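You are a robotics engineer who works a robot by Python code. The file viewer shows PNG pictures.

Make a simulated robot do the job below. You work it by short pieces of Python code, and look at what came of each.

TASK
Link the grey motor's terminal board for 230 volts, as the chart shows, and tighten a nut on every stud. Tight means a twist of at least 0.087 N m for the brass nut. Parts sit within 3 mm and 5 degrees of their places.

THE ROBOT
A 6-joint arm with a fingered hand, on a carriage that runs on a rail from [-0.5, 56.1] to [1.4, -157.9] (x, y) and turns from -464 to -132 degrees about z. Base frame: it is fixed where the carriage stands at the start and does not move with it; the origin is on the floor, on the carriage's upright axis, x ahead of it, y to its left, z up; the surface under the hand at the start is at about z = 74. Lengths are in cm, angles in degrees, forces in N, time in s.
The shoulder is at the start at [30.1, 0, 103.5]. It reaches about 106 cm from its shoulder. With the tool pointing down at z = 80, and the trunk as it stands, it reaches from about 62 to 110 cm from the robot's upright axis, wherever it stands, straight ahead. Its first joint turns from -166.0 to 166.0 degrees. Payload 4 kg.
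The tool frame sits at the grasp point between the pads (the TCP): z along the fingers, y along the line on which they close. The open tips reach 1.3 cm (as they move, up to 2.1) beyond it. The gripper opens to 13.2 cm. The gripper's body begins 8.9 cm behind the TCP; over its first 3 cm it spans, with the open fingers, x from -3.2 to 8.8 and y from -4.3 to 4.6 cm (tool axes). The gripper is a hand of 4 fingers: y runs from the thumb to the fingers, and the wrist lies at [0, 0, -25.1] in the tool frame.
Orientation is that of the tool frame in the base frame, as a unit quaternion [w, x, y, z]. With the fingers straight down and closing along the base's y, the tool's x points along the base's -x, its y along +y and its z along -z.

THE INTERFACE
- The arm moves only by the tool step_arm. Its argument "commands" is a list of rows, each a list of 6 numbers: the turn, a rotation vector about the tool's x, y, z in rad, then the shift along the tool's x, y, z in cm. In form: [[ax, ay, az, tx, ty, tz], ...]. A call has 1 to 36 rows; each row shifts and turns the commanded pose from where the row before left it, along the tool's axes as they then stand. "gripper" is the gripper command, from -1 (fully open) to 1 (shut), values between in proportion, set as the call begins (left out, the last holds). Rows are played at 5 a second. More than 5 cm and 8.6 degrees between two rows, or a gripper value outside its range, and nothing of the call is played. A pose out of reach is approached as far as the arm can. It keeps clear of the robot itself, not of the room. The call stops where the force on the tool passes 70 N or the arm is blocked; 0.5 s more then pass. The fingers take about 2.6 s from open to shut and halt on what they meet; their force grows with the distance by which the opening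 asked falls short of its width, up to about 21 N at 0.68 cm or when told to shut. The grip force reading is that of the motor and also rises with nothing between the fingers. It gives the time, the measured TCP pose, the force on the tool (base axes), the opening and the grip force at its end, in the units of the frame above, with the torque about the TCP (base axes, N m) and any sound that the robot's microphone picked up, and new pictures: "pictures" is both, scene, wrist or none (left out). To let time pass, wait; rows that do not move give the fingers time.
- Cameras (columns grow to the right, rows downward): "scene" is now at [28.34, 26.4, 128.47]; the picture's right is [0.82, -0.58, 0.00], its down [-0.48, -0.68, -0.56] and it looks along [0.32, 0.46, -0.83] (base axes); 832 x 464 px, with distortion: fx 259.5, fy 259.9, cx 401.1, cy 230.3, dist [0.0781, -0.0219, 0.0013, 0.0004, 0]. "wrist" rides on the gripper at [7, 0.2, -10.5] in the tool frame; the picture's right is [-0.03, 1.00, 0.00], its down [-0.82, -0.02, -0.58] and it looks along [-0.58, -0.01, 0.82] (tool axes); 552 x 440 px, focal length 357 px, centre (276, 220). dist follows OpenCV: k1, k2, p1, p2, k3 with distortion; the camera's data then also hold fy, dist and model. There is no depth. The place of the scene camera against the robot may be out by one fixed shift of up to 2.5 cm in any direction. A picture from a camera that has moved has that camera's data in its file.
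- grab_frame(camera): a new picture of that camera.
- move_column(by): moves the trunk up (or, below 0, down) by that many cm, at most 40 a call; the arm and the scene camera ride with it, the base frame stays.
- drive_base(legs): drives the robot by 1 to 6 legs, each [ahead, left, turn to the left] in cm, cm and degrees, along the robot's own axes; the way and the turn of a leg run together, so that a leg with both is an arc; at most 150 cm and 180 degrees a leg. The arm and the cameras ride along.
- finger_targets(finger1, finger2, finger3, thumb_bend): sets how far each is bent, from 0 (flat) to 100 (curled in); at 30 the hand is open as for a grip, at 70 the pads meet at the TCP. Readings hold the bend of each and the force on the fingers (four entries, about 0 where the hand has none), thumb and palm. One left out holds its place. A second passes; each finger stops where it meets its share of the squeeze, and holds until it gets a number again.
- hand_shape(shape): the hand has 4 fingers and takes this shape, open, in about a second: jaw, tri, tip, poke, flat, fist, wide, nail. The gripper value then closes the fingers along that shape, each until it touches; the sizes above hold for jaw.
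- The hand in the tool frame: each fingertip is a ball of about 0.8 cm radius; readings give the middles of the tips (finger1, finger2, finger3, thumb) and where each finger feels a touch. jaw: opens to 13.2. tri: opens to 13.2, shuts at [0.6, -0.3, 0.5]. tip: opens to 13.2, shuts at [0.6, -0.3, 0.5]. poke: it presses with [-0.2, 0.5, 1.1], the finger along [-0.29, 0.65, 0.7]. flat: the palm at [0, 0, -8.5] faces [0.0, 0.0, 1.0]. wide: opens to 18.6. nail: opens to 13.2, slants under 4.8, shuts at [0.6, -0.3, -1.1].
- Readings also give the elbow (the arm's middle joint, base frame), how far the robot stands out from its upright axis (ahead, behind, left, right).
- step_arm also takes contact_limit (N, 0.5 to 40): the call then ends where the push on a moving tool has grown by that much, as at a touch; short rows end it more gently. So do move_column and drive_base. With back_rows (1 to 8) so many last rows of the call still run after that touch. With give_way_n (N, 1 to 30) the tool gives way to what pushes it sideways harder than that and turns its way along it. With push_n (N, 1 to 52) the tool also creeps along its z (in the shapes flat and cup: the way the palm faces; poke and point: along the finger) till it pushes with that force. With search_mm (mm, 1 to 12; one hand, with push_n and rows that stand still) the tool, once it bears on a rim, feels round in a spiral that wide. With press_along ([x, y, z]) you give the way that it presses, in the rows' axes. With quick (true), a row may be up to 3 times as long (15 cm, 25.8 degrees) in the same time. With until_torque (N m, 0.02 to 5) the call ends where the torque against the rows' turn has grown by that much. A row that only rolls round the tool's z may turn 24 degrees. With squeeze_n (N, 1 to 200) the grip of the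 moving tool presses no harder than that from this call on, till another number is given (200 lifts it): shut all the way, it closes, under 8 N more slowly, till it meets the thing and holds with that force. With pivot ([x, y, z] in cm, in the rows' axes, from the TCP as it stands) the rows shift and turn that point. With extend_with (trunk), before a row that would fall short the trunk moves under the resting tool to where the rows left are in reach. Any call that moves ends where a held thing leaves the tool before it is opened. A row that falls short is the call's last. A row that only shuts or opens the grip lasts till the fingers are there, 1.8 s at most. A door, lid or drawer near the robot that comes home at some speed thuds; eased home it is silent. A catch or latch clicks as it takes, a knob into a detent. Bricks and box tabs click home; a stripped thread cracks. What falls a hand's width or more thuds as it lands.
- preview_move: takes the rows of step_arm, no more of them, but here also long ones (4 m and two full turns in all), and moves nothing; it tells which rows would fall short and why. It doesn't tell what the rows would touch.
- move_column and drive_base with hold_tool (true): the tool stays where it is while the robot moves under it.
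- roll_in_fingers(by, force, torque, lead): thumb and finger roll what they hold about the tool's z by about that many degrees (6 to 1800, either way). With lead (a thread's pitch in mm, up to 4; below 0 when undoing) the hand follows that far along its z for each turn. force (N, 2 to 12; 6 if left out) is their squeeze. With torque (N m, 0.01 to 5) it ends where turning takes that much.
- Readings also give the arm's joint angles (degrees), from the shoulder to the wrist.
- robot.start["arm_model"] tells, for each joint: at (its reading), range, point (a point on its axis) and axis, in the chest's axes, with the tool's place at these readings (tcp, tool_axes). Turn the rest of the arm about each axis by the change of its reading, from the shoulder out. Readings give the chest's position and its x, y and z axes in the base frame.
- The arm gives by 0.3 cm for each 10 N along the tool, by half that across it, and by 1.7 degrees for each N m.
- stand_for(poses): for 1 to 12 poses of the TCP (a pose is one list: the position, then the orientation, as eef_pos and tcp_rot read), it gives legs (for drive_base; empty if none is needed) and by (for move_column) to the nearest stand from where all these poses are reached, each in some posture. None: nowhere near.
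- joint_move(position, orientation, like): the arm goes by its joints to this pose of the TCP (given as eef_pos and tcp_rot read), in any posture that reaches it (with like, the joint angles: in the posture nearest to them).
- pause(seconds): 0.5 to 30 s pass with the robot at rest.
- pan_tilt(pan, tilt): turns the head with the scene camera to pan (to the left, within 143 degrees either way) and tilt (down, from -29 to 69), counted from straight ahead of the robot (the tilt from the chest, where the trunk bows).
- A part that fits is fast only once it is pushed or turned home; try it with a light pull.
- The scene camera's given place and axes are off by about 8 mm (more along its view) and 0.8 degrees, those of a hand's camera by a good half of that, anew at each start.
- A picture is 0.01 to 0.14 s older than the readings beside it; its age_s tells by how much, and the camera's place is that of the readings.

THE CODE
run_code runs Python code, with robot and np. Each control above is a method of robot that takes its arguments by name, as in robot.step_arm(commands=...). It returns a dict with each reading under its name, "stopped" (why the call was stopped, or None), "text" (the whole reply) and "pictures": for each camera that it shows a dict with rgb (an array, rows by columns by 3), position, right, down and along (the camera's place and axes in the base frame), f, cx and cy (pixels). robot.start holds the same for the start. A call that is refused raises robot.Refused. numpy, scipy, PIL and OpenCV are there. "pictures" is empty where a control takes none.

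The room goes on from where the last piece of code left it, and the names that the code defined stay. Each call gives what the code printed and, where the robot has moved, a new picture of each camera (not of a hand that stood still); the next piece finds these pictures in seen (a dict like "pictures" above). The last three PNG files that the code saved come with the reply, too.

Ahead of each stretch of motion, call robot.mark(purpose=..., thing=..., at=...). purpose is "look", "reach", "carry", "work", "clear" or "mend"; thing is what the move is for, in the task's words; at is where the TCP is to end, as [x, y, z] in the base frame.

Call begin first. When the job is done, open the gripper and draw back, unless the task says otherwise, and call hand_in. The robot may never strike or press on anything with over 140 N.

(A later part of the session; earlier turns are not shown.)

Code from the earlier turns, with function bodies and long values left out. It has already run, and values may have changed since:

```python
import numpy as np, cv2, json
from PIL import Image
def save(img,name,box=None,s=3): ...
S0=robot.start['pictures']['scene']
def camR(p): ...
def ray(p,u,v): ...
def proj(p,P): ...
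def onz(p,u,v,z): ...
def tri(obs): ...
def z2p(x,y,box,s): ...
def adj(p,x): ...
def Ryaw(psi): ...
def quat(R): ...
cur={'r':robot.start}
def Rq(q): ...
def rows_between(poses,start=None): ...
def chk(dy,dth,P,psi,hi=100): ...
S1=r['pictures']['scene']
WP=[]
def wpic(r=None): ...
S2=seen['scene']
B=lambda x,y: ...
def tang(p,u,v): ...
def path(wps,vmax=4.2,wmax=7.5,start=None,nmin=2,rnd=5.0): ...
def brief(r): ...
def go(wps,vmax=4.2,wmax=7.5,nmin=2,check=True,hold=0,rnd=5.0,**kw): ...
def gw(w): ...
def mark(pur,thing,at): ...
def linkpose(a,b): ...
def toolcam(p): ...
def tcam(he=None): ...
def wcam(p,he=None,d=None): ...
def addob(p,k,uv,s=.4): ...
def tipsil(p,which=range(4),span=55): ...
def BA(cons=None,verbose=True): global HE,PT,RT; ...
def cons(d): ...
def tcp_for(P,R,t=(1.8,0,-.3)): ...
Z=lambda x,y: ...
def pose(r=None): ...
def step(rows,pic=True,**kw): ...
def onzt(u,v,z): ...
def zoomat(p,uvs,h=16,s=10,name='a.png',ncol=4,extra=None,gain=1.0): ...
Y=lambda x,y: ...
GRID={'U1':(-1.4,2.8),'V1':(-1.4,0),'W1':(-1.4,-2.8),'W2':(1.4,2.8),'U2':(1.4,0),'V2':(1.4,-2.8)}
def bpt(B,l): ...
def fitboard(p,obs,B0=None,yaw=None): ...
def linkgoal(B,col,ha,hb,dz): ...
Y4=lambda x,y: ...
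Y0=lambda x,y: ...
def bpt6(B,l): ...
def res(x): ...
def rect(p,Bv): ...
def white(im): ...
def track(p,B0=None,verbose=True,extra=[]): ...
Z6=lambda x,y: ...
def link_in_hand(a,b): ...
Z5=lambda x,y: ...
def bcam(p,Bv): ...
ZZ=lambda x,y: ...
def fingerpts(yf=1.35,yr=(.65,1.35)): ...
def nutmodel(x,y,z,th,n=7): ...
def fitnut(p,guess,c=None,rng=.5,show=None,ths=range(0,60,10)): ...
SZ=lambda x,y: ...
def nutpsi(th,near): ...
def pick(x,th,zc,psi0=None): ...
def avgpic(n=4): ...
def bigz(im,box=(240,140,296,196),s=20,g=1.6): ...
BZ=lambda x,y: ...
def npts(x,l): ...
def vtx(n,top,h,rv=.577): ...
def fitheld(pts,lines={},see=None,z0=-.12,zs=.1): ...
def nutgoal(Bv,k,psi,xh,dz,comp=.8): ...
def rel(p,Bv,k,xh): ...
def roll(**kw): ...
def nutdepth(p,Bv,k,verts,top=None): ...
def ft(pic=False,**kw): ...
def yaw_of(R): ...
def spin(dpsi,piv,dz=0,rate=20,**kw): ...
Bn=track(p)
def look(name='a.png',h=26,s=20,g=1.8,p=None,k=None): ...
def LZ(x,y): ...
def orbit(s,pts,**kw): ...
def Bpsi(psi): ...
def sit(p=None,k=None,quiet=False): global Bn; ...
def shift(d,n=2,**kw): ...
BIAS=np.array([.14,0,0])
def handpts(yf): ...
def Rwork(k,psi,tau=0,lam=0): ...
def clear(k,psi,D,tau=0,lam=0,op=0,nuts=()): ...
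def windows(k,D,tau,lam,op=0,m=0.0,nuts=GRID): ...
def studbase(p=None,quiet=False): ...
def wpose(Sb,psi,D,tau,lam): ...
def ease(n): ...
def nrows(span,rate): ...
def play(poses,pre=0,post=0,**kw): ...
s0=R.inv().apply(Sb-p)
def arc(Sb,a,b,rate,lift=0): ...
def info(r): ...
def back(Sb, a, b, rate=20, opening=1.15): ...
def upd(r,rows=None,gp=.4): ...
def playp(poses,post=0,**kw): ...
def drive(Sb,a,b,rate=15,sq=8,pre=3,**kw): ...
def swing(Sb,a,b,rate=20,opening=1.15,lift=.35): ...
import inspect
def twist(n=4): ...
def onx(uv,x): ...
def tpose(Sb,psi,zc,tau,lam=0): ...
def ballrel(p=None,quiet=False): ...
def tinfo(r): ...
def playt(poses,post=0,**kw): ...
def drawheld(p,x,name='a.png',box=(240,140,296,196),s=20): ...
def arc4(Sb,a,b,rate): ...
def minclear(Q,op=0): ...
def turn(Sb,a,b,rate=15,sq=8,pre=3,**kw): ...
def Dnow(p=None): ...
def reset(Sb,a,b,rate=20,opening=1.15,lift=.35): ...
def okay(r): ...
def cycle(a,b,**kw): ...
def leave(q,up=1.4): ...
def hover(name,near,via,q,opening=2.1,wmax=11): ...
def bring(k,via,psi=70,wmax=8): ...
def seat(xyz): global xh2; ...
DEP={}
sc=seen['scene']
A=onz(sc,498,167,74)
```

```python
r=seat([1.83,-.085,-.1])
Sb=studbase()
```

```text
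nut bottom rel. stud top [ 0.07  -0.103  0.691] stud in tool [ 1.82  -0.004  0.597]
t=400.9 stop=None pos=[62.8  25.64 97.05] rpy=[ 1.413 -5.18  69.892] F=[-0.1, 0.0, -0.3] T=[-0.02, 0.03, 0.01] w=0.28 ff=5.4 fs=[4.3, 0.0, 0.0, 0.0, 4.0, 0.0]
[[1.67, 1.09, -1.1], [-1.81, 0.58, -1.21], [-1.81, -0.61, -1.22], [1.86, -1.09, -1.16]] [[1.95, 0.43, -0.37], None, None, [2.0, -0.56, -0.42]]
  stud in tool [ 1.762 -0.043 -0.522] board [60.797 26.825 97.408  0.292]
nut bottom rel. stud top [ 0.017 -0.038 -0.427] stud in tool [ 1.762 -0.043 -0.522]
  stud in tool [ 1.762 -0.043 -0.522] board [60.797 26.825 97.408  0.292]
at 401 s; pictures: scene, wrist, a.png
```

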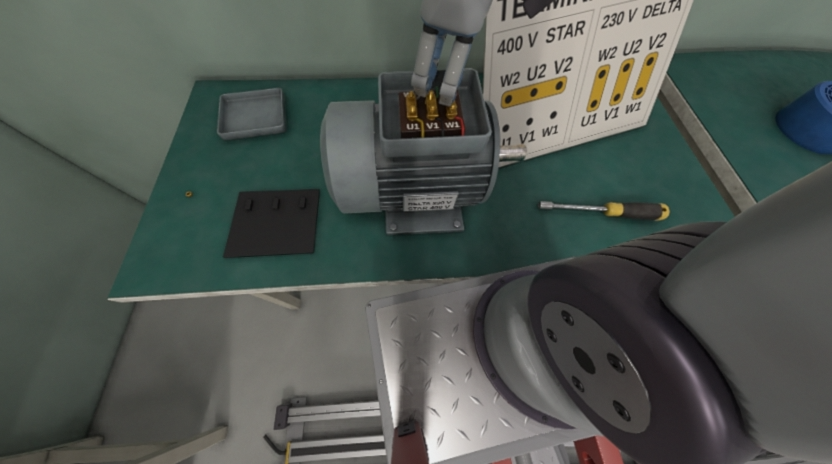

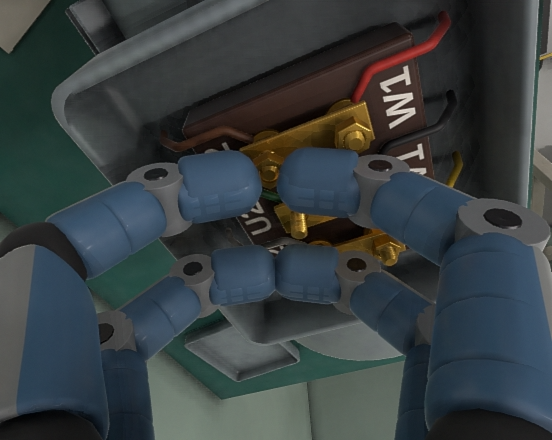

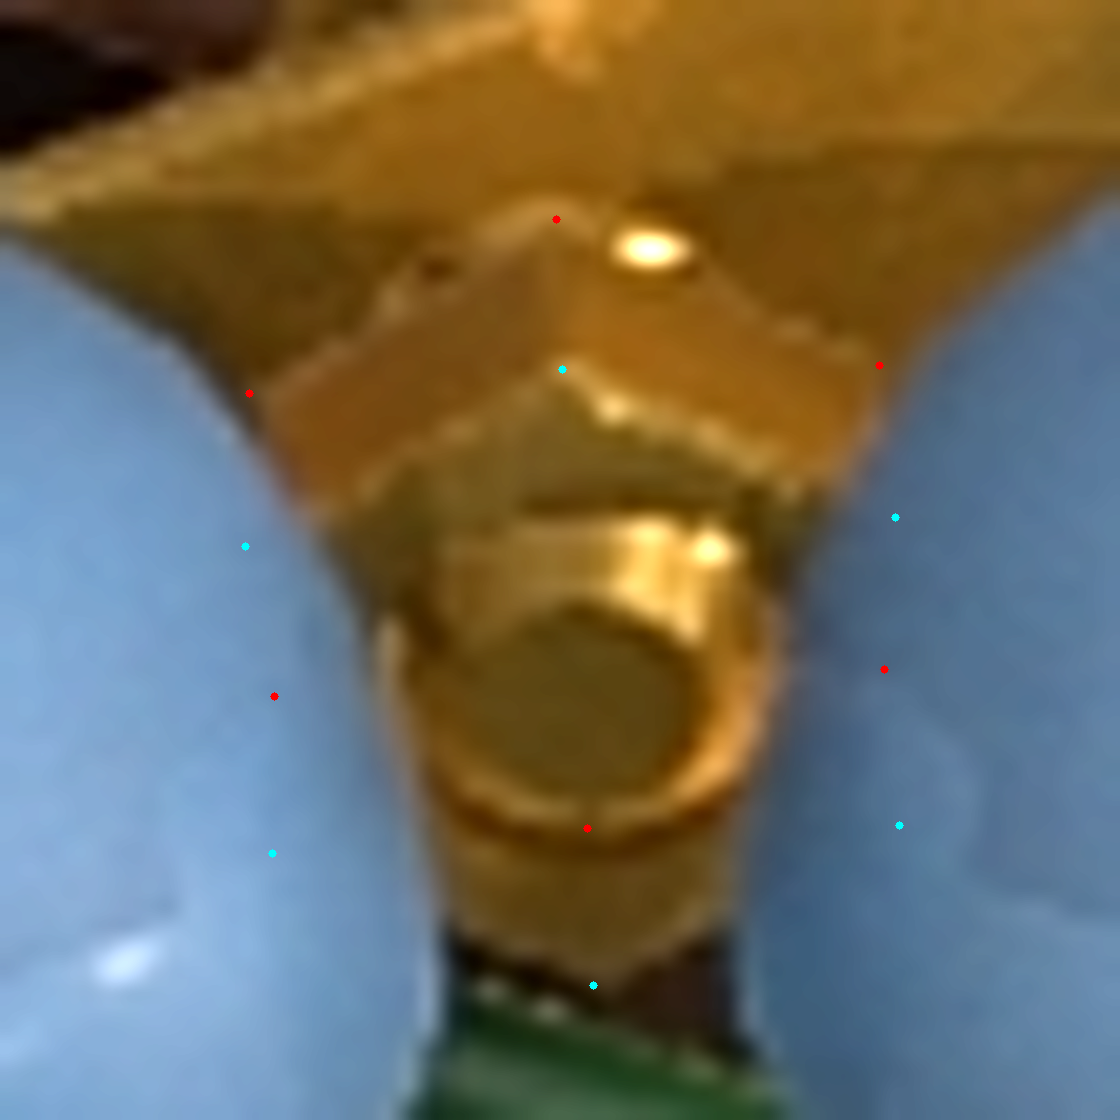

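```python
mark('work','nut on stud V2',pose()[0])
r=turn(Sb,(70,.44,8,1),(-230,.52,9,2),pre=2);Dnow();look()
```

```text
clear 0.13
t=406.1 stop=None pos=[60.95 25.28 97.22] rpy=[  0.057 -11.244 129.954] F=[0.7, 1.4, 0.7] T=[0.03, -0.07, 0.08] w=0.16 ff=8.1 fs=[6.9, 0.0, 0.0, 0.1, 8.4, 0.0]
   tips [1.67, 1.09, -1.1] [1.75, -1.03, -1.07] touch [[1.84, 0.36, -0.34], None, None, [1.93, -0.55, -0.33]] twist 0.051
  nails rel stud [ 0.009  0.042 -0.454]
at 406 s; pictures: scene, wrist, a.png
```

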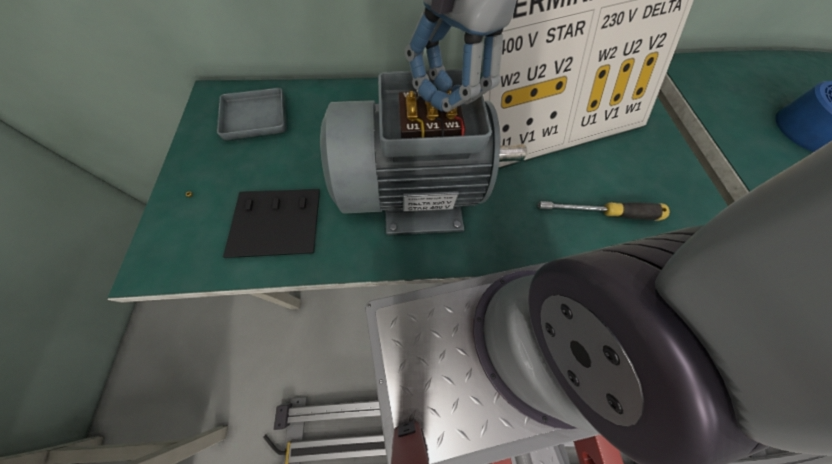

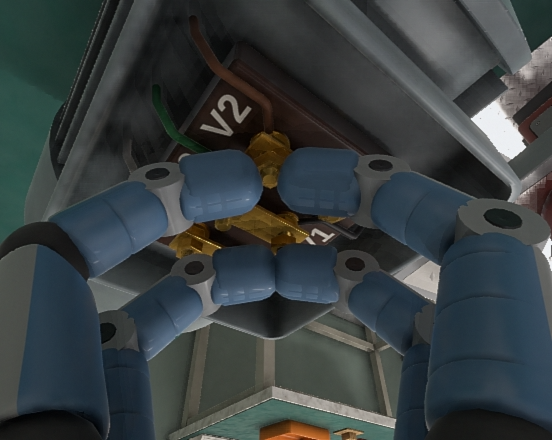

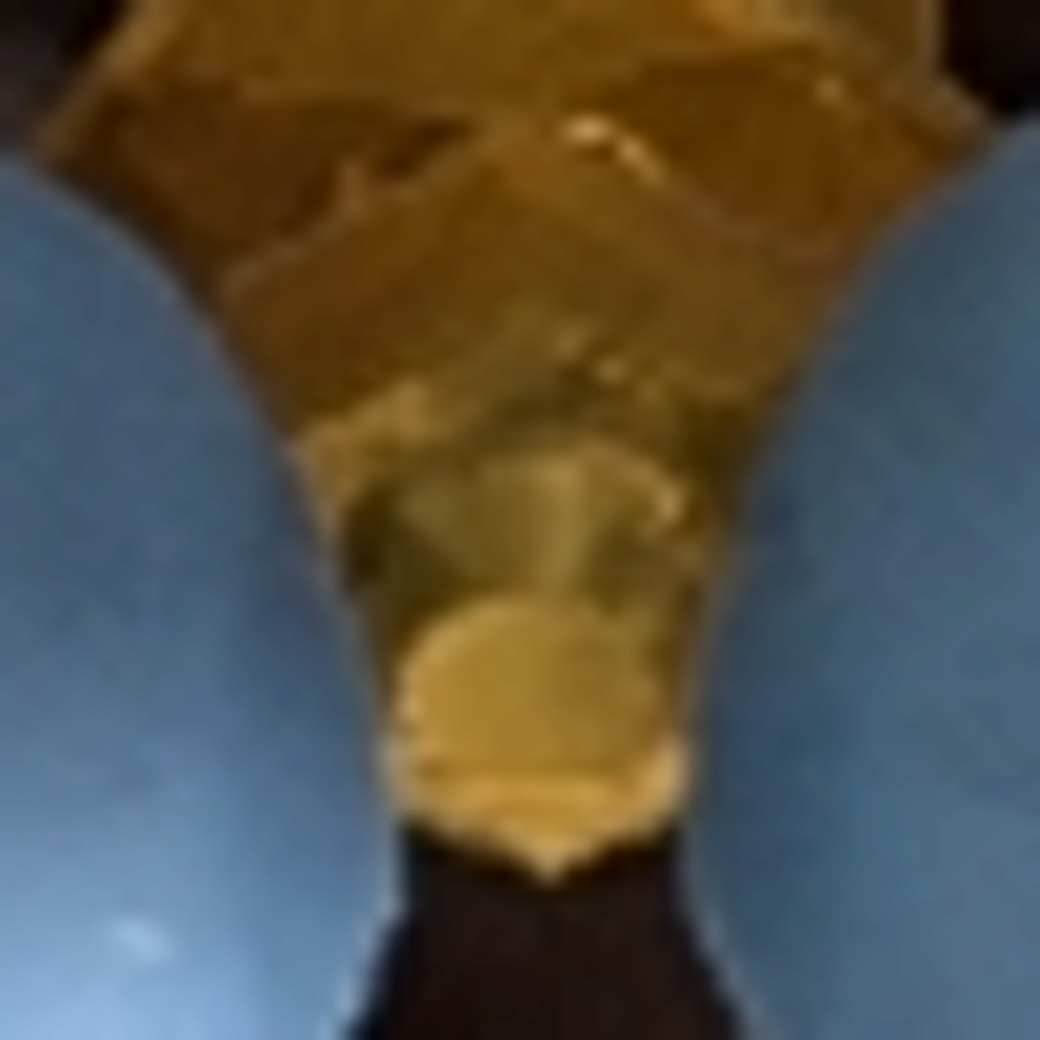

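```python
DEP['V2']=nutdepth(WP[-1],Bn,'V2',[LZ(522,302),LZ(548,885)],LZ(527,690))
x,th=hover('n1',-112,[((61,30,101.5),.13),((61.5,52,99),.6)],cur['q'],opening=2.1,wmax=8)
```

```text
nut top z -0.214 flat normal 38.8 rms 0.2 off [-0.26   1.504]
t=407.2 stop=None pos=[60.95 25.37 98.46] rpy=[  0.201 -11.304 130.044] F=[-0.2, -0.3, 0.9] T=[-0.02, -0.01, -0.02] w=1.05 ff=0.1 fs=[0.0, 0.1, 0.0, 0.0, 0.0, 0.0]
t=411.7 stop=None pos=[61.16 74.69 75.64] rpy=[  -0.095    0.064 -111.762] F=[0.2, -0.4, 1.0] T=[0.02, 0.02, -0.01] w=1.88 ff=0.1 fs=[0.0, 0.0, 0.0, 0.1, 0.1, 0.0]
[61.625 76.272 74.45 ] 37.57098645907909 0.9389994144439697
at 412 s; pictures: scene, wrist, a.png
```

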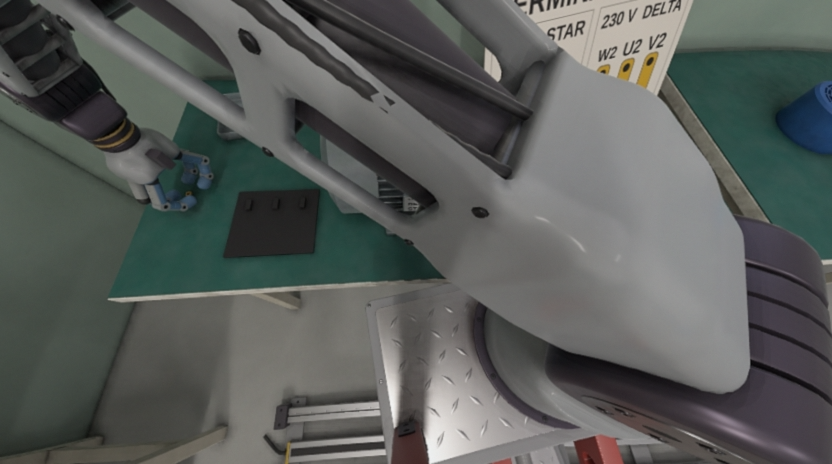

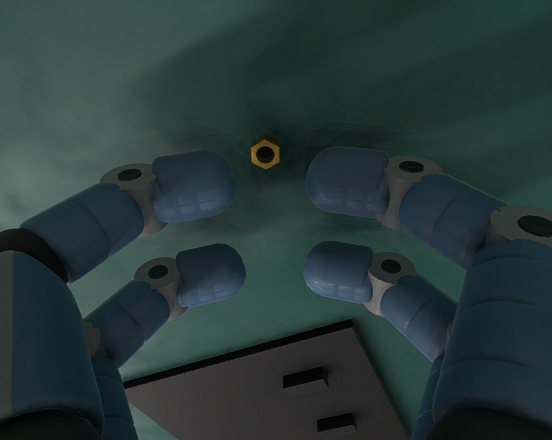

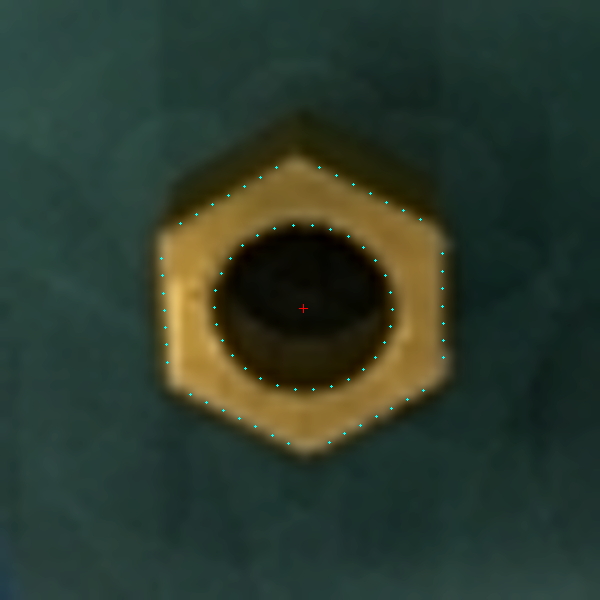

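```python
pick(x,th,73.7,-112)
import shutil;shutil.copy('a.png','b.png')
r=cur['r']
if r['finger_force']>2 and r['fingertips'][0][1]-r['fingertips'][3][1]>1.85:
    bring('U2',[((62,51,100),.55)])
```

```text
t=412.6 stop=None pos=[61.08 74.64 73.93] rpy=[  -0.095    0.064 -112.27 ] F=[0.4, 0.5, 0.5] T=[0.0, 0.01, -0.03] w=1.88 ff=0.0 fs=[0.0, 0.0, 0.0, 0.0, 0.0, 0.0]
t=414.2 stop=None pos=[61.11 74.48 73.76] rpy=[  -0.095    0.064 -112.27 ] F=[-0.7, -0.5, 3.5] T=[0.02, -0.01, -0.03] w=2.09 ff=0.1 fs=[1.7, 0.3, 0.9, 0.0, 0.5, 0.0]
t=415.6 stop=None pos=[61.11 74.51 73.73] rpy=[  -0.095    0.064 -112.27 ] F=[-0.1, -0.5, 2.2] T=[0.1, -0.03, 0.01] w=0.39 ff=5.2 fs=[4.8, 0.1, 0.0, 0.0, 4.8, 0.0]
[[1.73, 0.93, -1.07], [-1.8, 0.65, -1.15], [-1.79, -0.64, -1.16], [1.75, -1.02, -1.07]] [[1.82, 0.41, -0.84], None, None, [1.89, -0.55, -0.84]]
t=416.5 stop=None pos=[61.1  74.49 75.95] rpy=[  -0.095    0.064 -112.27 ] F=[0.1, -0.6, -0.2] T=[-0.02, -0.03, 0.01] w=0.33 ff=5.0 fs=[3.9, 0.0, 0.0, 0.1, 3.9, 0.0]
[[1.79, 0.82, -1.11], [-1.8, 0.65, -1.15], [-1.79, -0.64, -1.16], [1.75, -1.02, -1.07]] [[2.02, 0.42, -0.39], None, None, [2.0, -0.57, -0.41]]
at 417 s; pictures: scene, wrist, a.png, b.png
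```

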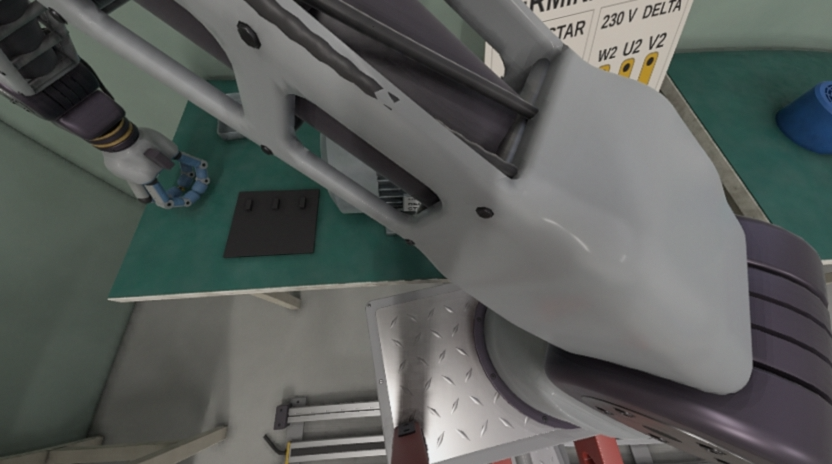

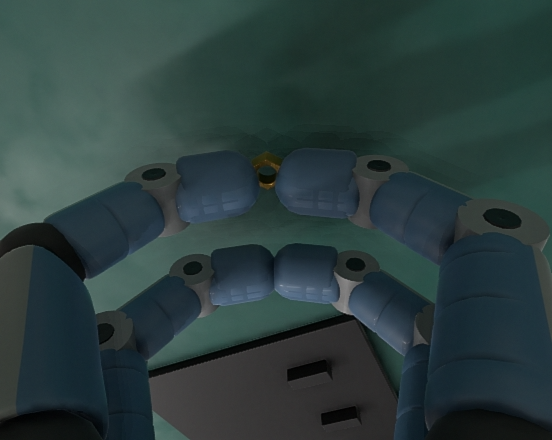

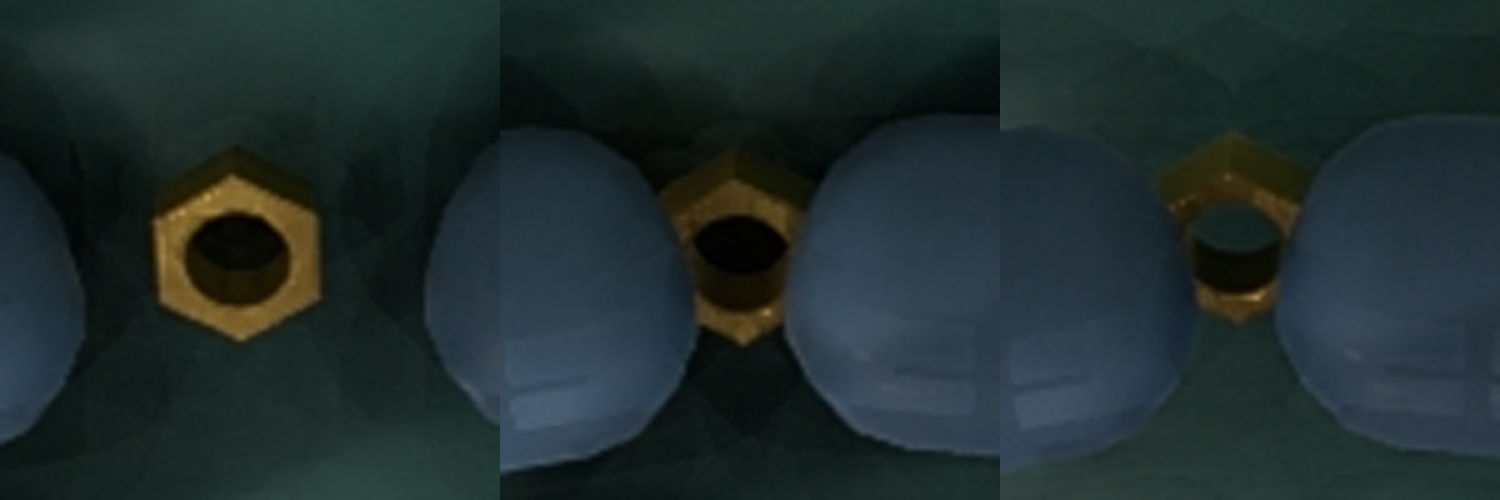

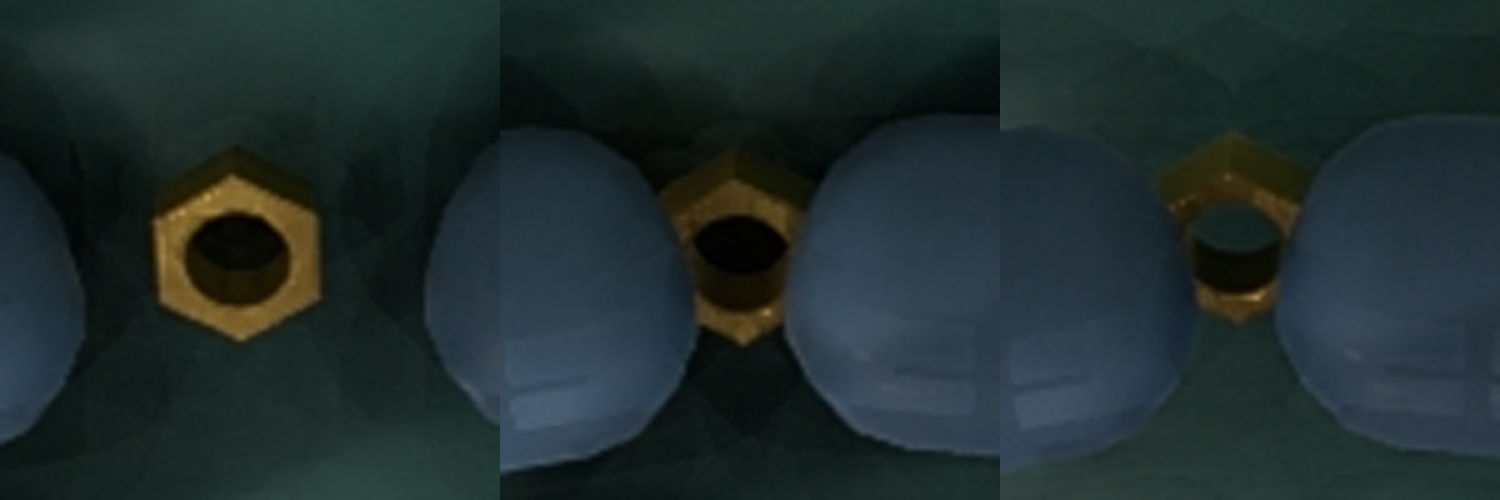

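```python
bring('U2',[((62,51,100),.55)])
```

```text
t=422.1 stop=None pos=[62.39 28.43 98.26] rpy=[ 1.774 -5.28  69.62 ] F=[0.0, 0.4, -0.1] T=[-0.01, 0.05, -0.02] w=0.33 ff=4.6 fs=[3.9, 0.0, 0.0, 0.0, 3.9, 0.0]
[[1.79, 0.82, -1.11], [-1.8, 0.65, -1.15], [-1.79, -0.64, -1.16], [1.75, -1.02, -1.07]] [[2.03, 0.35, -0.47], None, None, [1.98, -0.61, -0.43]]
  stud in tool [ 1.786 -0.364  0.646] board [60.72  26.682 97.445  0.631]
nut bottom rel. stud top [-0.271 -0.008  0.761] stud in tool [ 1.786 -0.364  0.646]
at 422 s; pictures: scene, wrist, a.png
```

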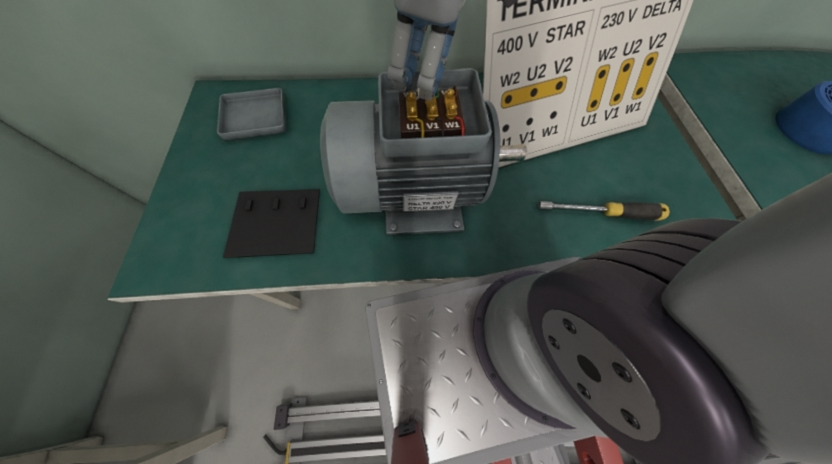

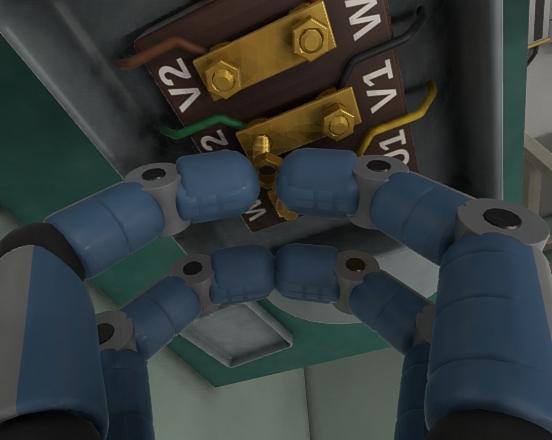

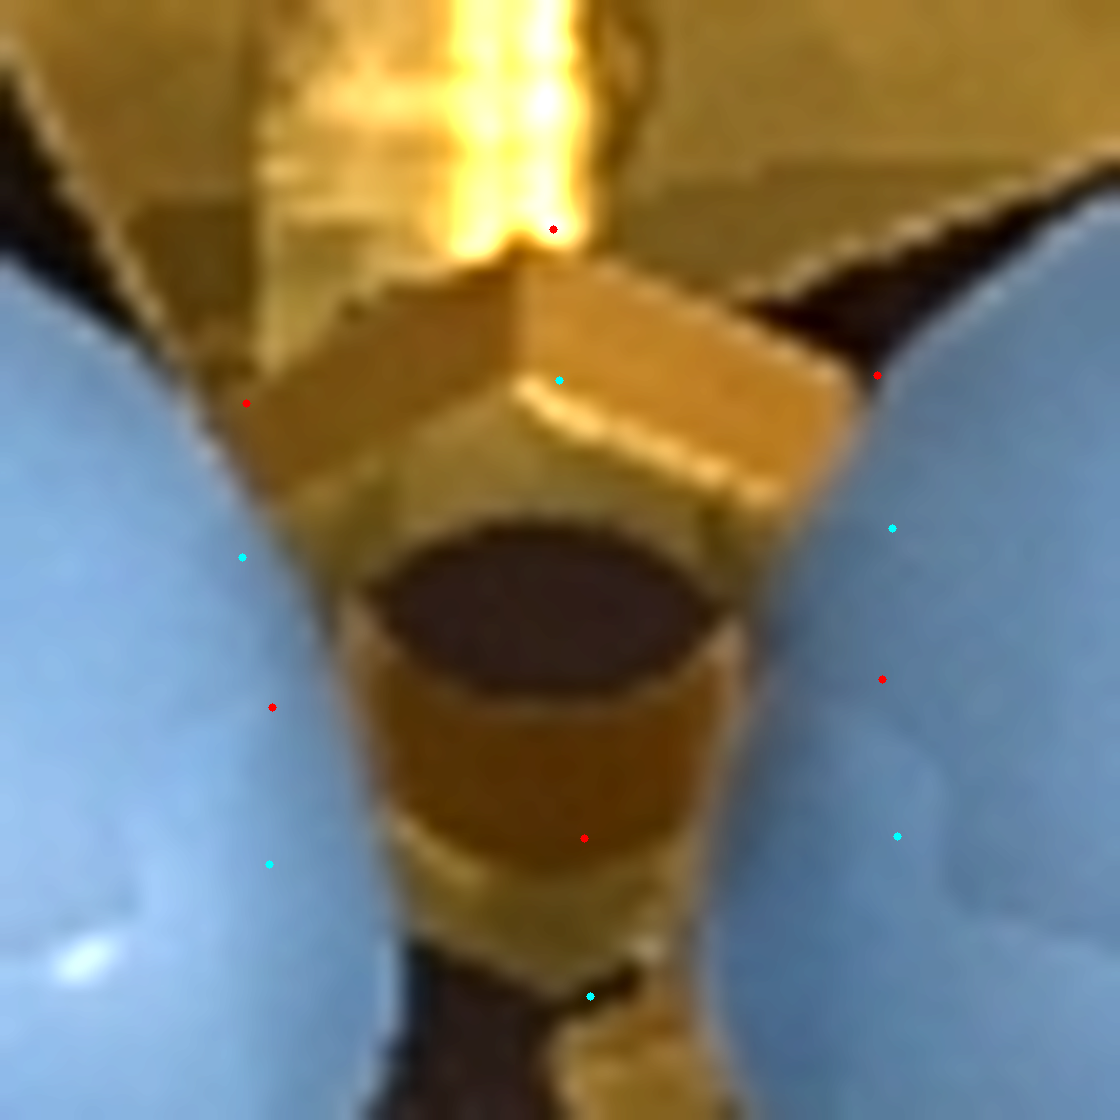

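```python
r=seat([1.82,-.085,-.12])
Sb=studbase()
```

```text
nut bottom rel. stud top [-0.276 -0.009  0.767] stud in tool [ 1.786 -0.364  0.646]
t=423.7 stop=None pos=[62.73 28.45 97.  ] rpy=[ 1.75  -5.122 69.53 ] F=[-0.1, -0.1, -0.1] T=[-0.01, -0.01, 0.01] w=0.3 ff=5.4 fs=[4.8, 0.0, 0.0, 0.0, 3.8, 0.0]
[[1.79, 0.82, -1.11], [-1.8, 0.65, -1.15], [-1.79, -0.64, -1.16], [1.75, -1.02, -1.07]] [[1.9, 0.44, -0.41], None, None, [1.95, -0.56, -0.4]]
  stud in tool [ 1.776 -0.073 -0.615] board [60.64  26.675 97.422  0.729]
nut bottom rel. stud top [-0.003  0.002 -0.497] stud in tool [ 1.776 -0.073 -0.615]
  stud in tool [ 1.776 -0.073 -0.615] board [60.64  26.675 97.422  0.729]
at 424 s; pictures: scene, wrist, a.png
```

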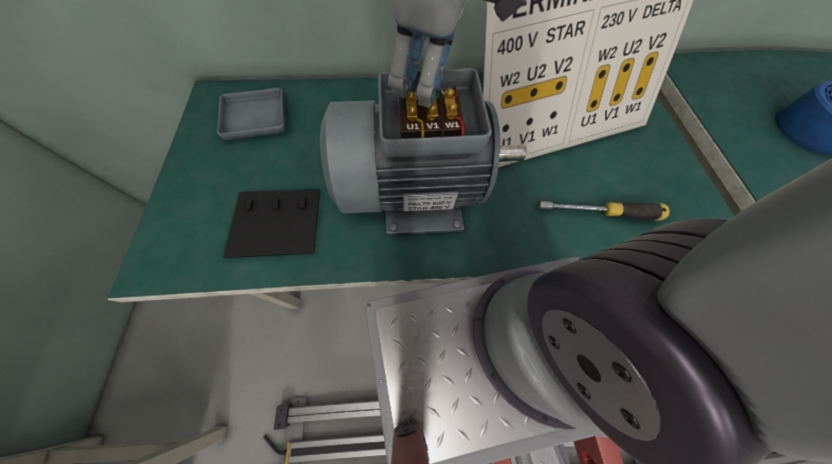

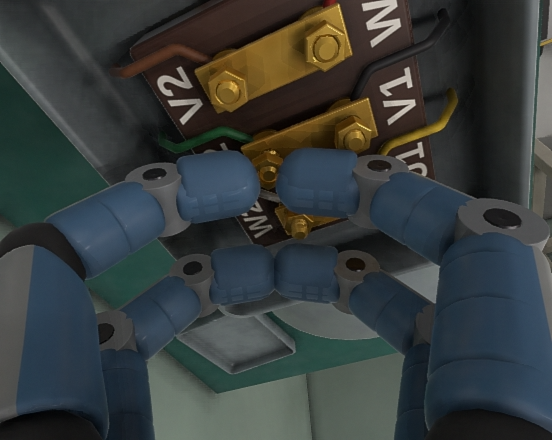

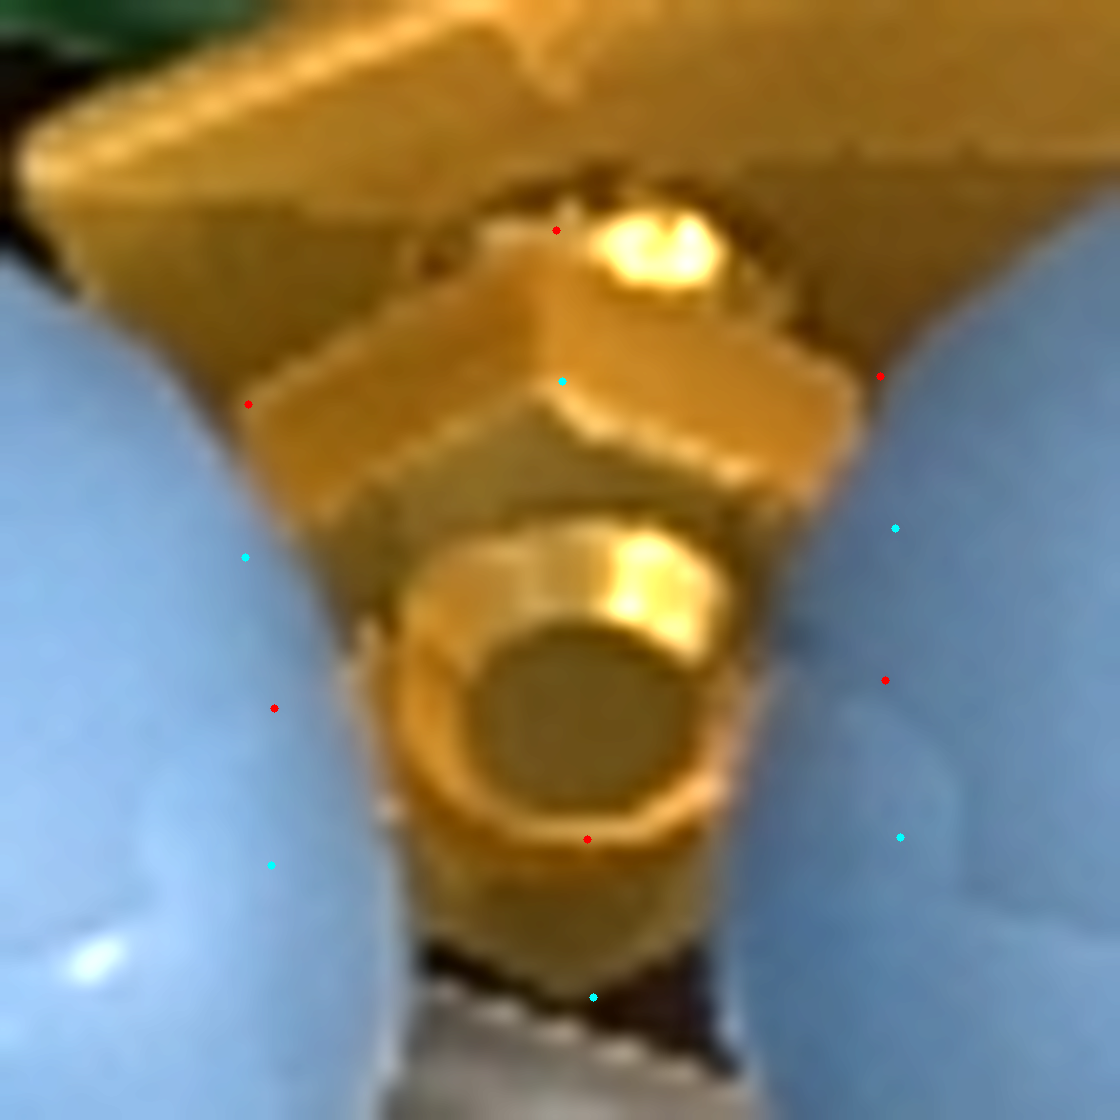

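```python
mark('work','nut on stud U2',pose()[0])
r=turn(Sb,(70,.46,8,0),(-230,.52,9.5,0),pre=2);Dnow();look()
```

```text
clear 0.06
t=428.9 stop=None pos=[60.94 28.09 96.98] rpy=[ -0.119  -9.435 129.552] F=[-0.6, 0.1, 3.0] T=[-0.01, -0.04, 0.0] w=0.16 ff=8.4 fs=[7.7, 0.1, 0.0, 0.0, 7.7, 0.0]
   tips [1.8, 1.05, -0.96] [1.75, -1.02, -1.07] touch [[1.87, 0.39, -0.25], None, None, [2.04, -0.61, -0.4]] twist 0.007
  nails rel stud [ 0.014  0.001 -0.413]
at 429 s; pictures: scene, wrist, a.png
```

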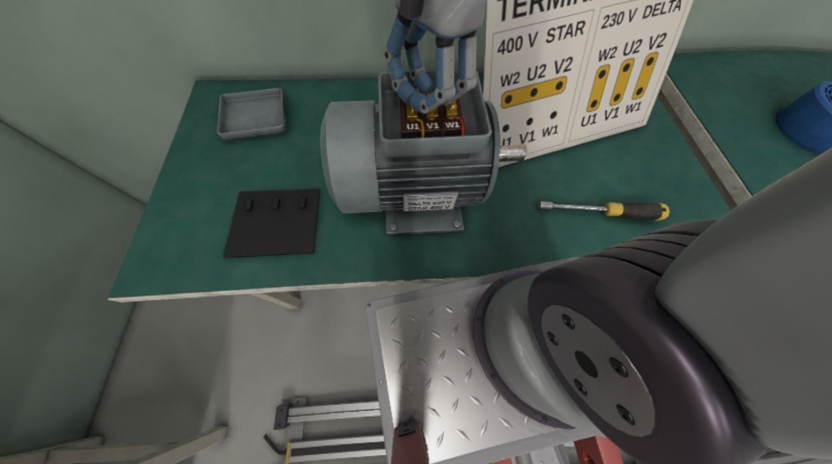

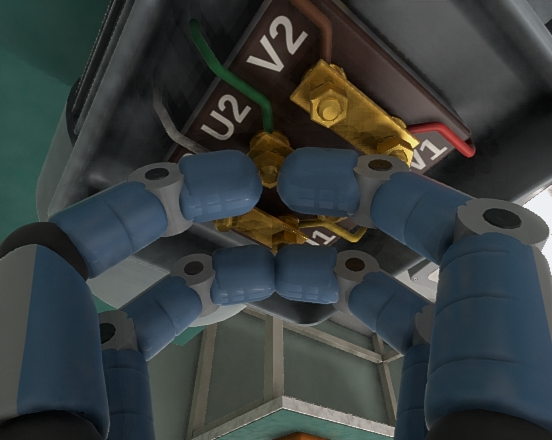

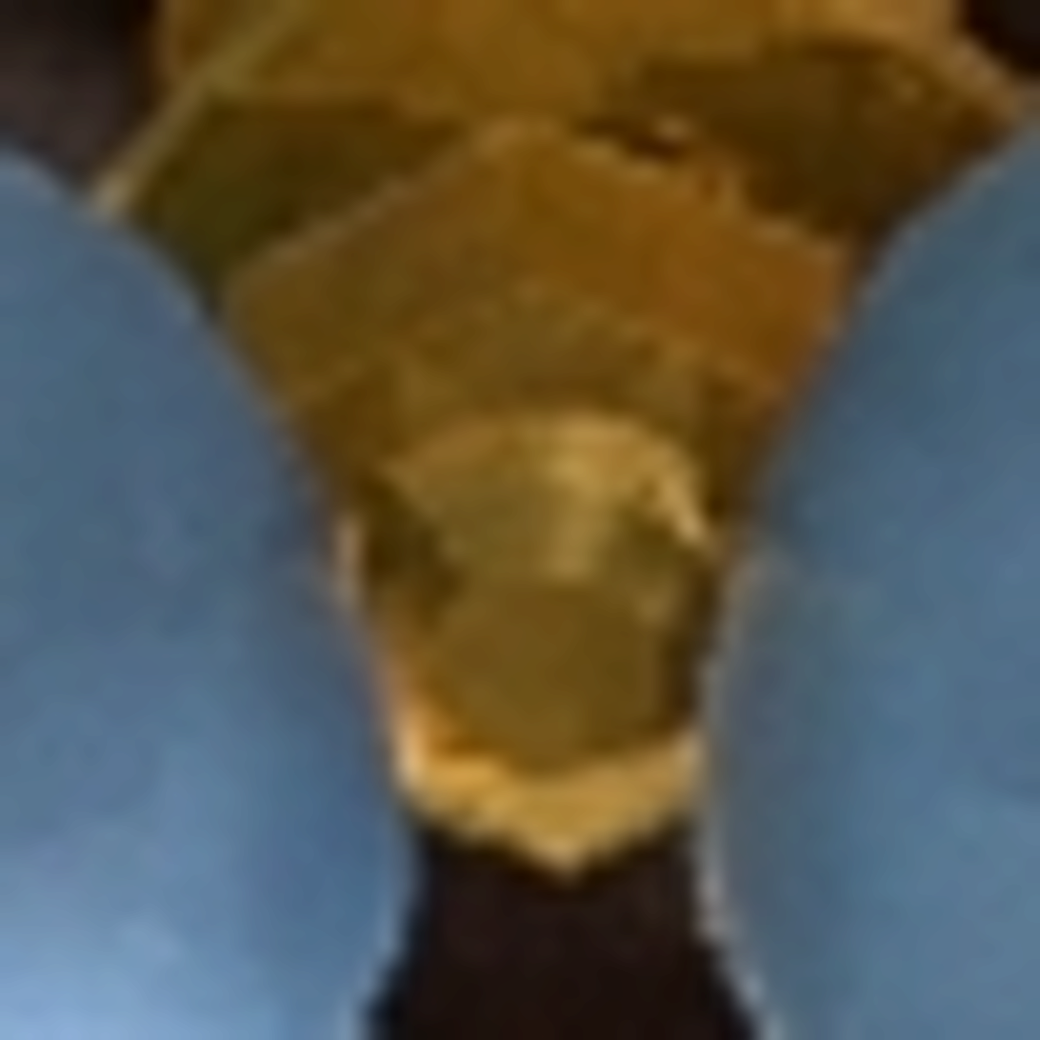

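```python
DEP['U2']=nutdepth(WP[-1],Bn,'U2',[LZ(525,280),LZ(565,878)],LZ(542,680))
NT=np.array([1.82,0,1.42])
def tp(Sb,psi,D,tau):
    R=Rwork(cur['stud'],psi,tau,0);return (Sb-[0,0,D]-R.apply(NT+BIAS),R)
def Dtip(p=None,quiet=False):
    p=p or WP[-1];t,R=p['tp'];b=track(p,B0=Bpsi(yaw_of(R)),verbose=False)
    if b is None:return None
    globals()['Bn']=b;d=t+R.apply(NT)-bpt6(b,GRID[cur['stud']])[0]
    if not quiet:print('  nails rel stud',d)
    return d
G_=tp(Sb,70,-1.6,12);L=leave(cur['q'],1.4)
mark('reach','nut on stud U2',G_[0])
ps=L+path([(tp(Sb,-150,-1.0,10)),(tp(Sb,-40,-1.5,11)),G_],vmax=2,wmax=20,start=L[-1],rnd=1)
print(len(ps),G_[0])
r=play(ps,quick=True,gripper=gw(1.1))
r=robot.hand_shape(shape='tip')
r=step([[0]*6]*2,gripper=gw(1.0));Dtip();print(r['fingertips'])
```

```text
nut top z -0.235 flat normal 39.4 rms 0.15 off [0.185 1.214]
22 [ 62.546  28.086 100.805]
t=433.7 stop=None pos=[ 62.75  28.23 100.94] rpy=[ -0.194 -12.068  70.118] F=[-0.1, 0.4, 0.0] T=[-0.01, 0.0, 0.01] w=1.04 ff=0.1 fs=[0.0, 0.1, 0.0, 0.1, 0.0, 0.1]
t=437.5 stop=None pos=[ 62.75  28.21 100.94] rpy=[ -0.136 -11.968  70.206] F=[-0.8, 0.3, 0.1] T=[0.01, -0.03, 0.0] w=0.96 ff=0.0 fs=[0.2, 0.0, 0.1, 0.0, 0.0, 0.0]
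  nails rel stud [0.053 0.041 1.659]
[[1.8, 1.17, 0.45], [-1.79, 1.16, 0.55], [-1.67, -1.08, 0.5], [1.83, -1.27, 0.53]]
at 437 s; pictures: scene, wrist
```

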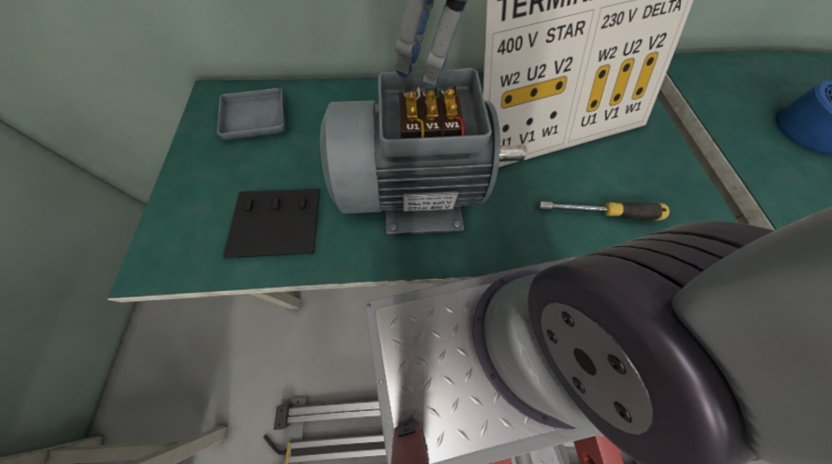

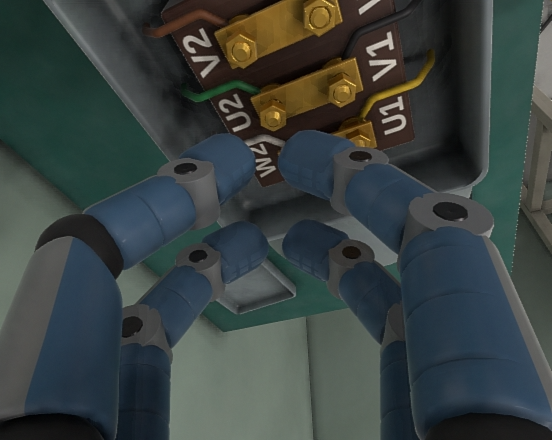

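```python
d=Dtip();Sb[:2]-=.6*d[:2];Sb[2]-=.6*(d[2]-1.6)
r=go([tp(Sb,70,.62,12)],vmax=.9,hold=1);Dtip();print(r.get('touch'));look('b.png')
mark('work','nut on stud U2',pose()[0])
def tinf(r):
    t,R=pose();F=np.array(r.get('mean force',r['wrist_force']));tz=r['wrist_torque'][2]-np.cross(R.apply(NT+BIAS)/100,F)[2]
    print('   tips',r['fingertips'][0],r['fingertips'][3],'touch',r.get('touch'),'twist %.3f'%tz);return tz
r=step([[0]*6]*4,gripper=1,squeeze_n=8);tinf(r);Dtip();look()
```

```text
nails rel stud [0.053 0.041 1.659]
t=438.9 stop=None pos=[62.68 28.17 98.56] rpy=[ -0.136 -11.968  70.206] F=[-0.1, -0.1, 0.3] T=[-0.01, 0.01, 0.0] w=1.0 ff=0.0 fs=[0.0, 0.0, 0.0, 0.0, 0.0, 0.0]
  nails rel stud [-0.007  0.054 -0.624]
None
t=440.5 stop=None pos=[62.77 28.26 98.68] rpy=[ -0.127 -11.975  70.111] F=[-0.1, 1.0, 3.4] T=[-0.01, 0.02, -0.02] w=0.01 ff=8.7 fs=[7.0, 0.0, 0.0, 0.0, 5.2, 0.1]
   tips [1.77, 0.56, 0.47] [1.88, -0.51, 0.36] touch [[2.02, 0.45, 1.2], None, None, [2.01, -0.33, 1.02]] twist -0.013
  nails rel stud [-0.04   0.045 -0.505]
at 441 s; pictures: scene, wrist, b.png, a.png
```

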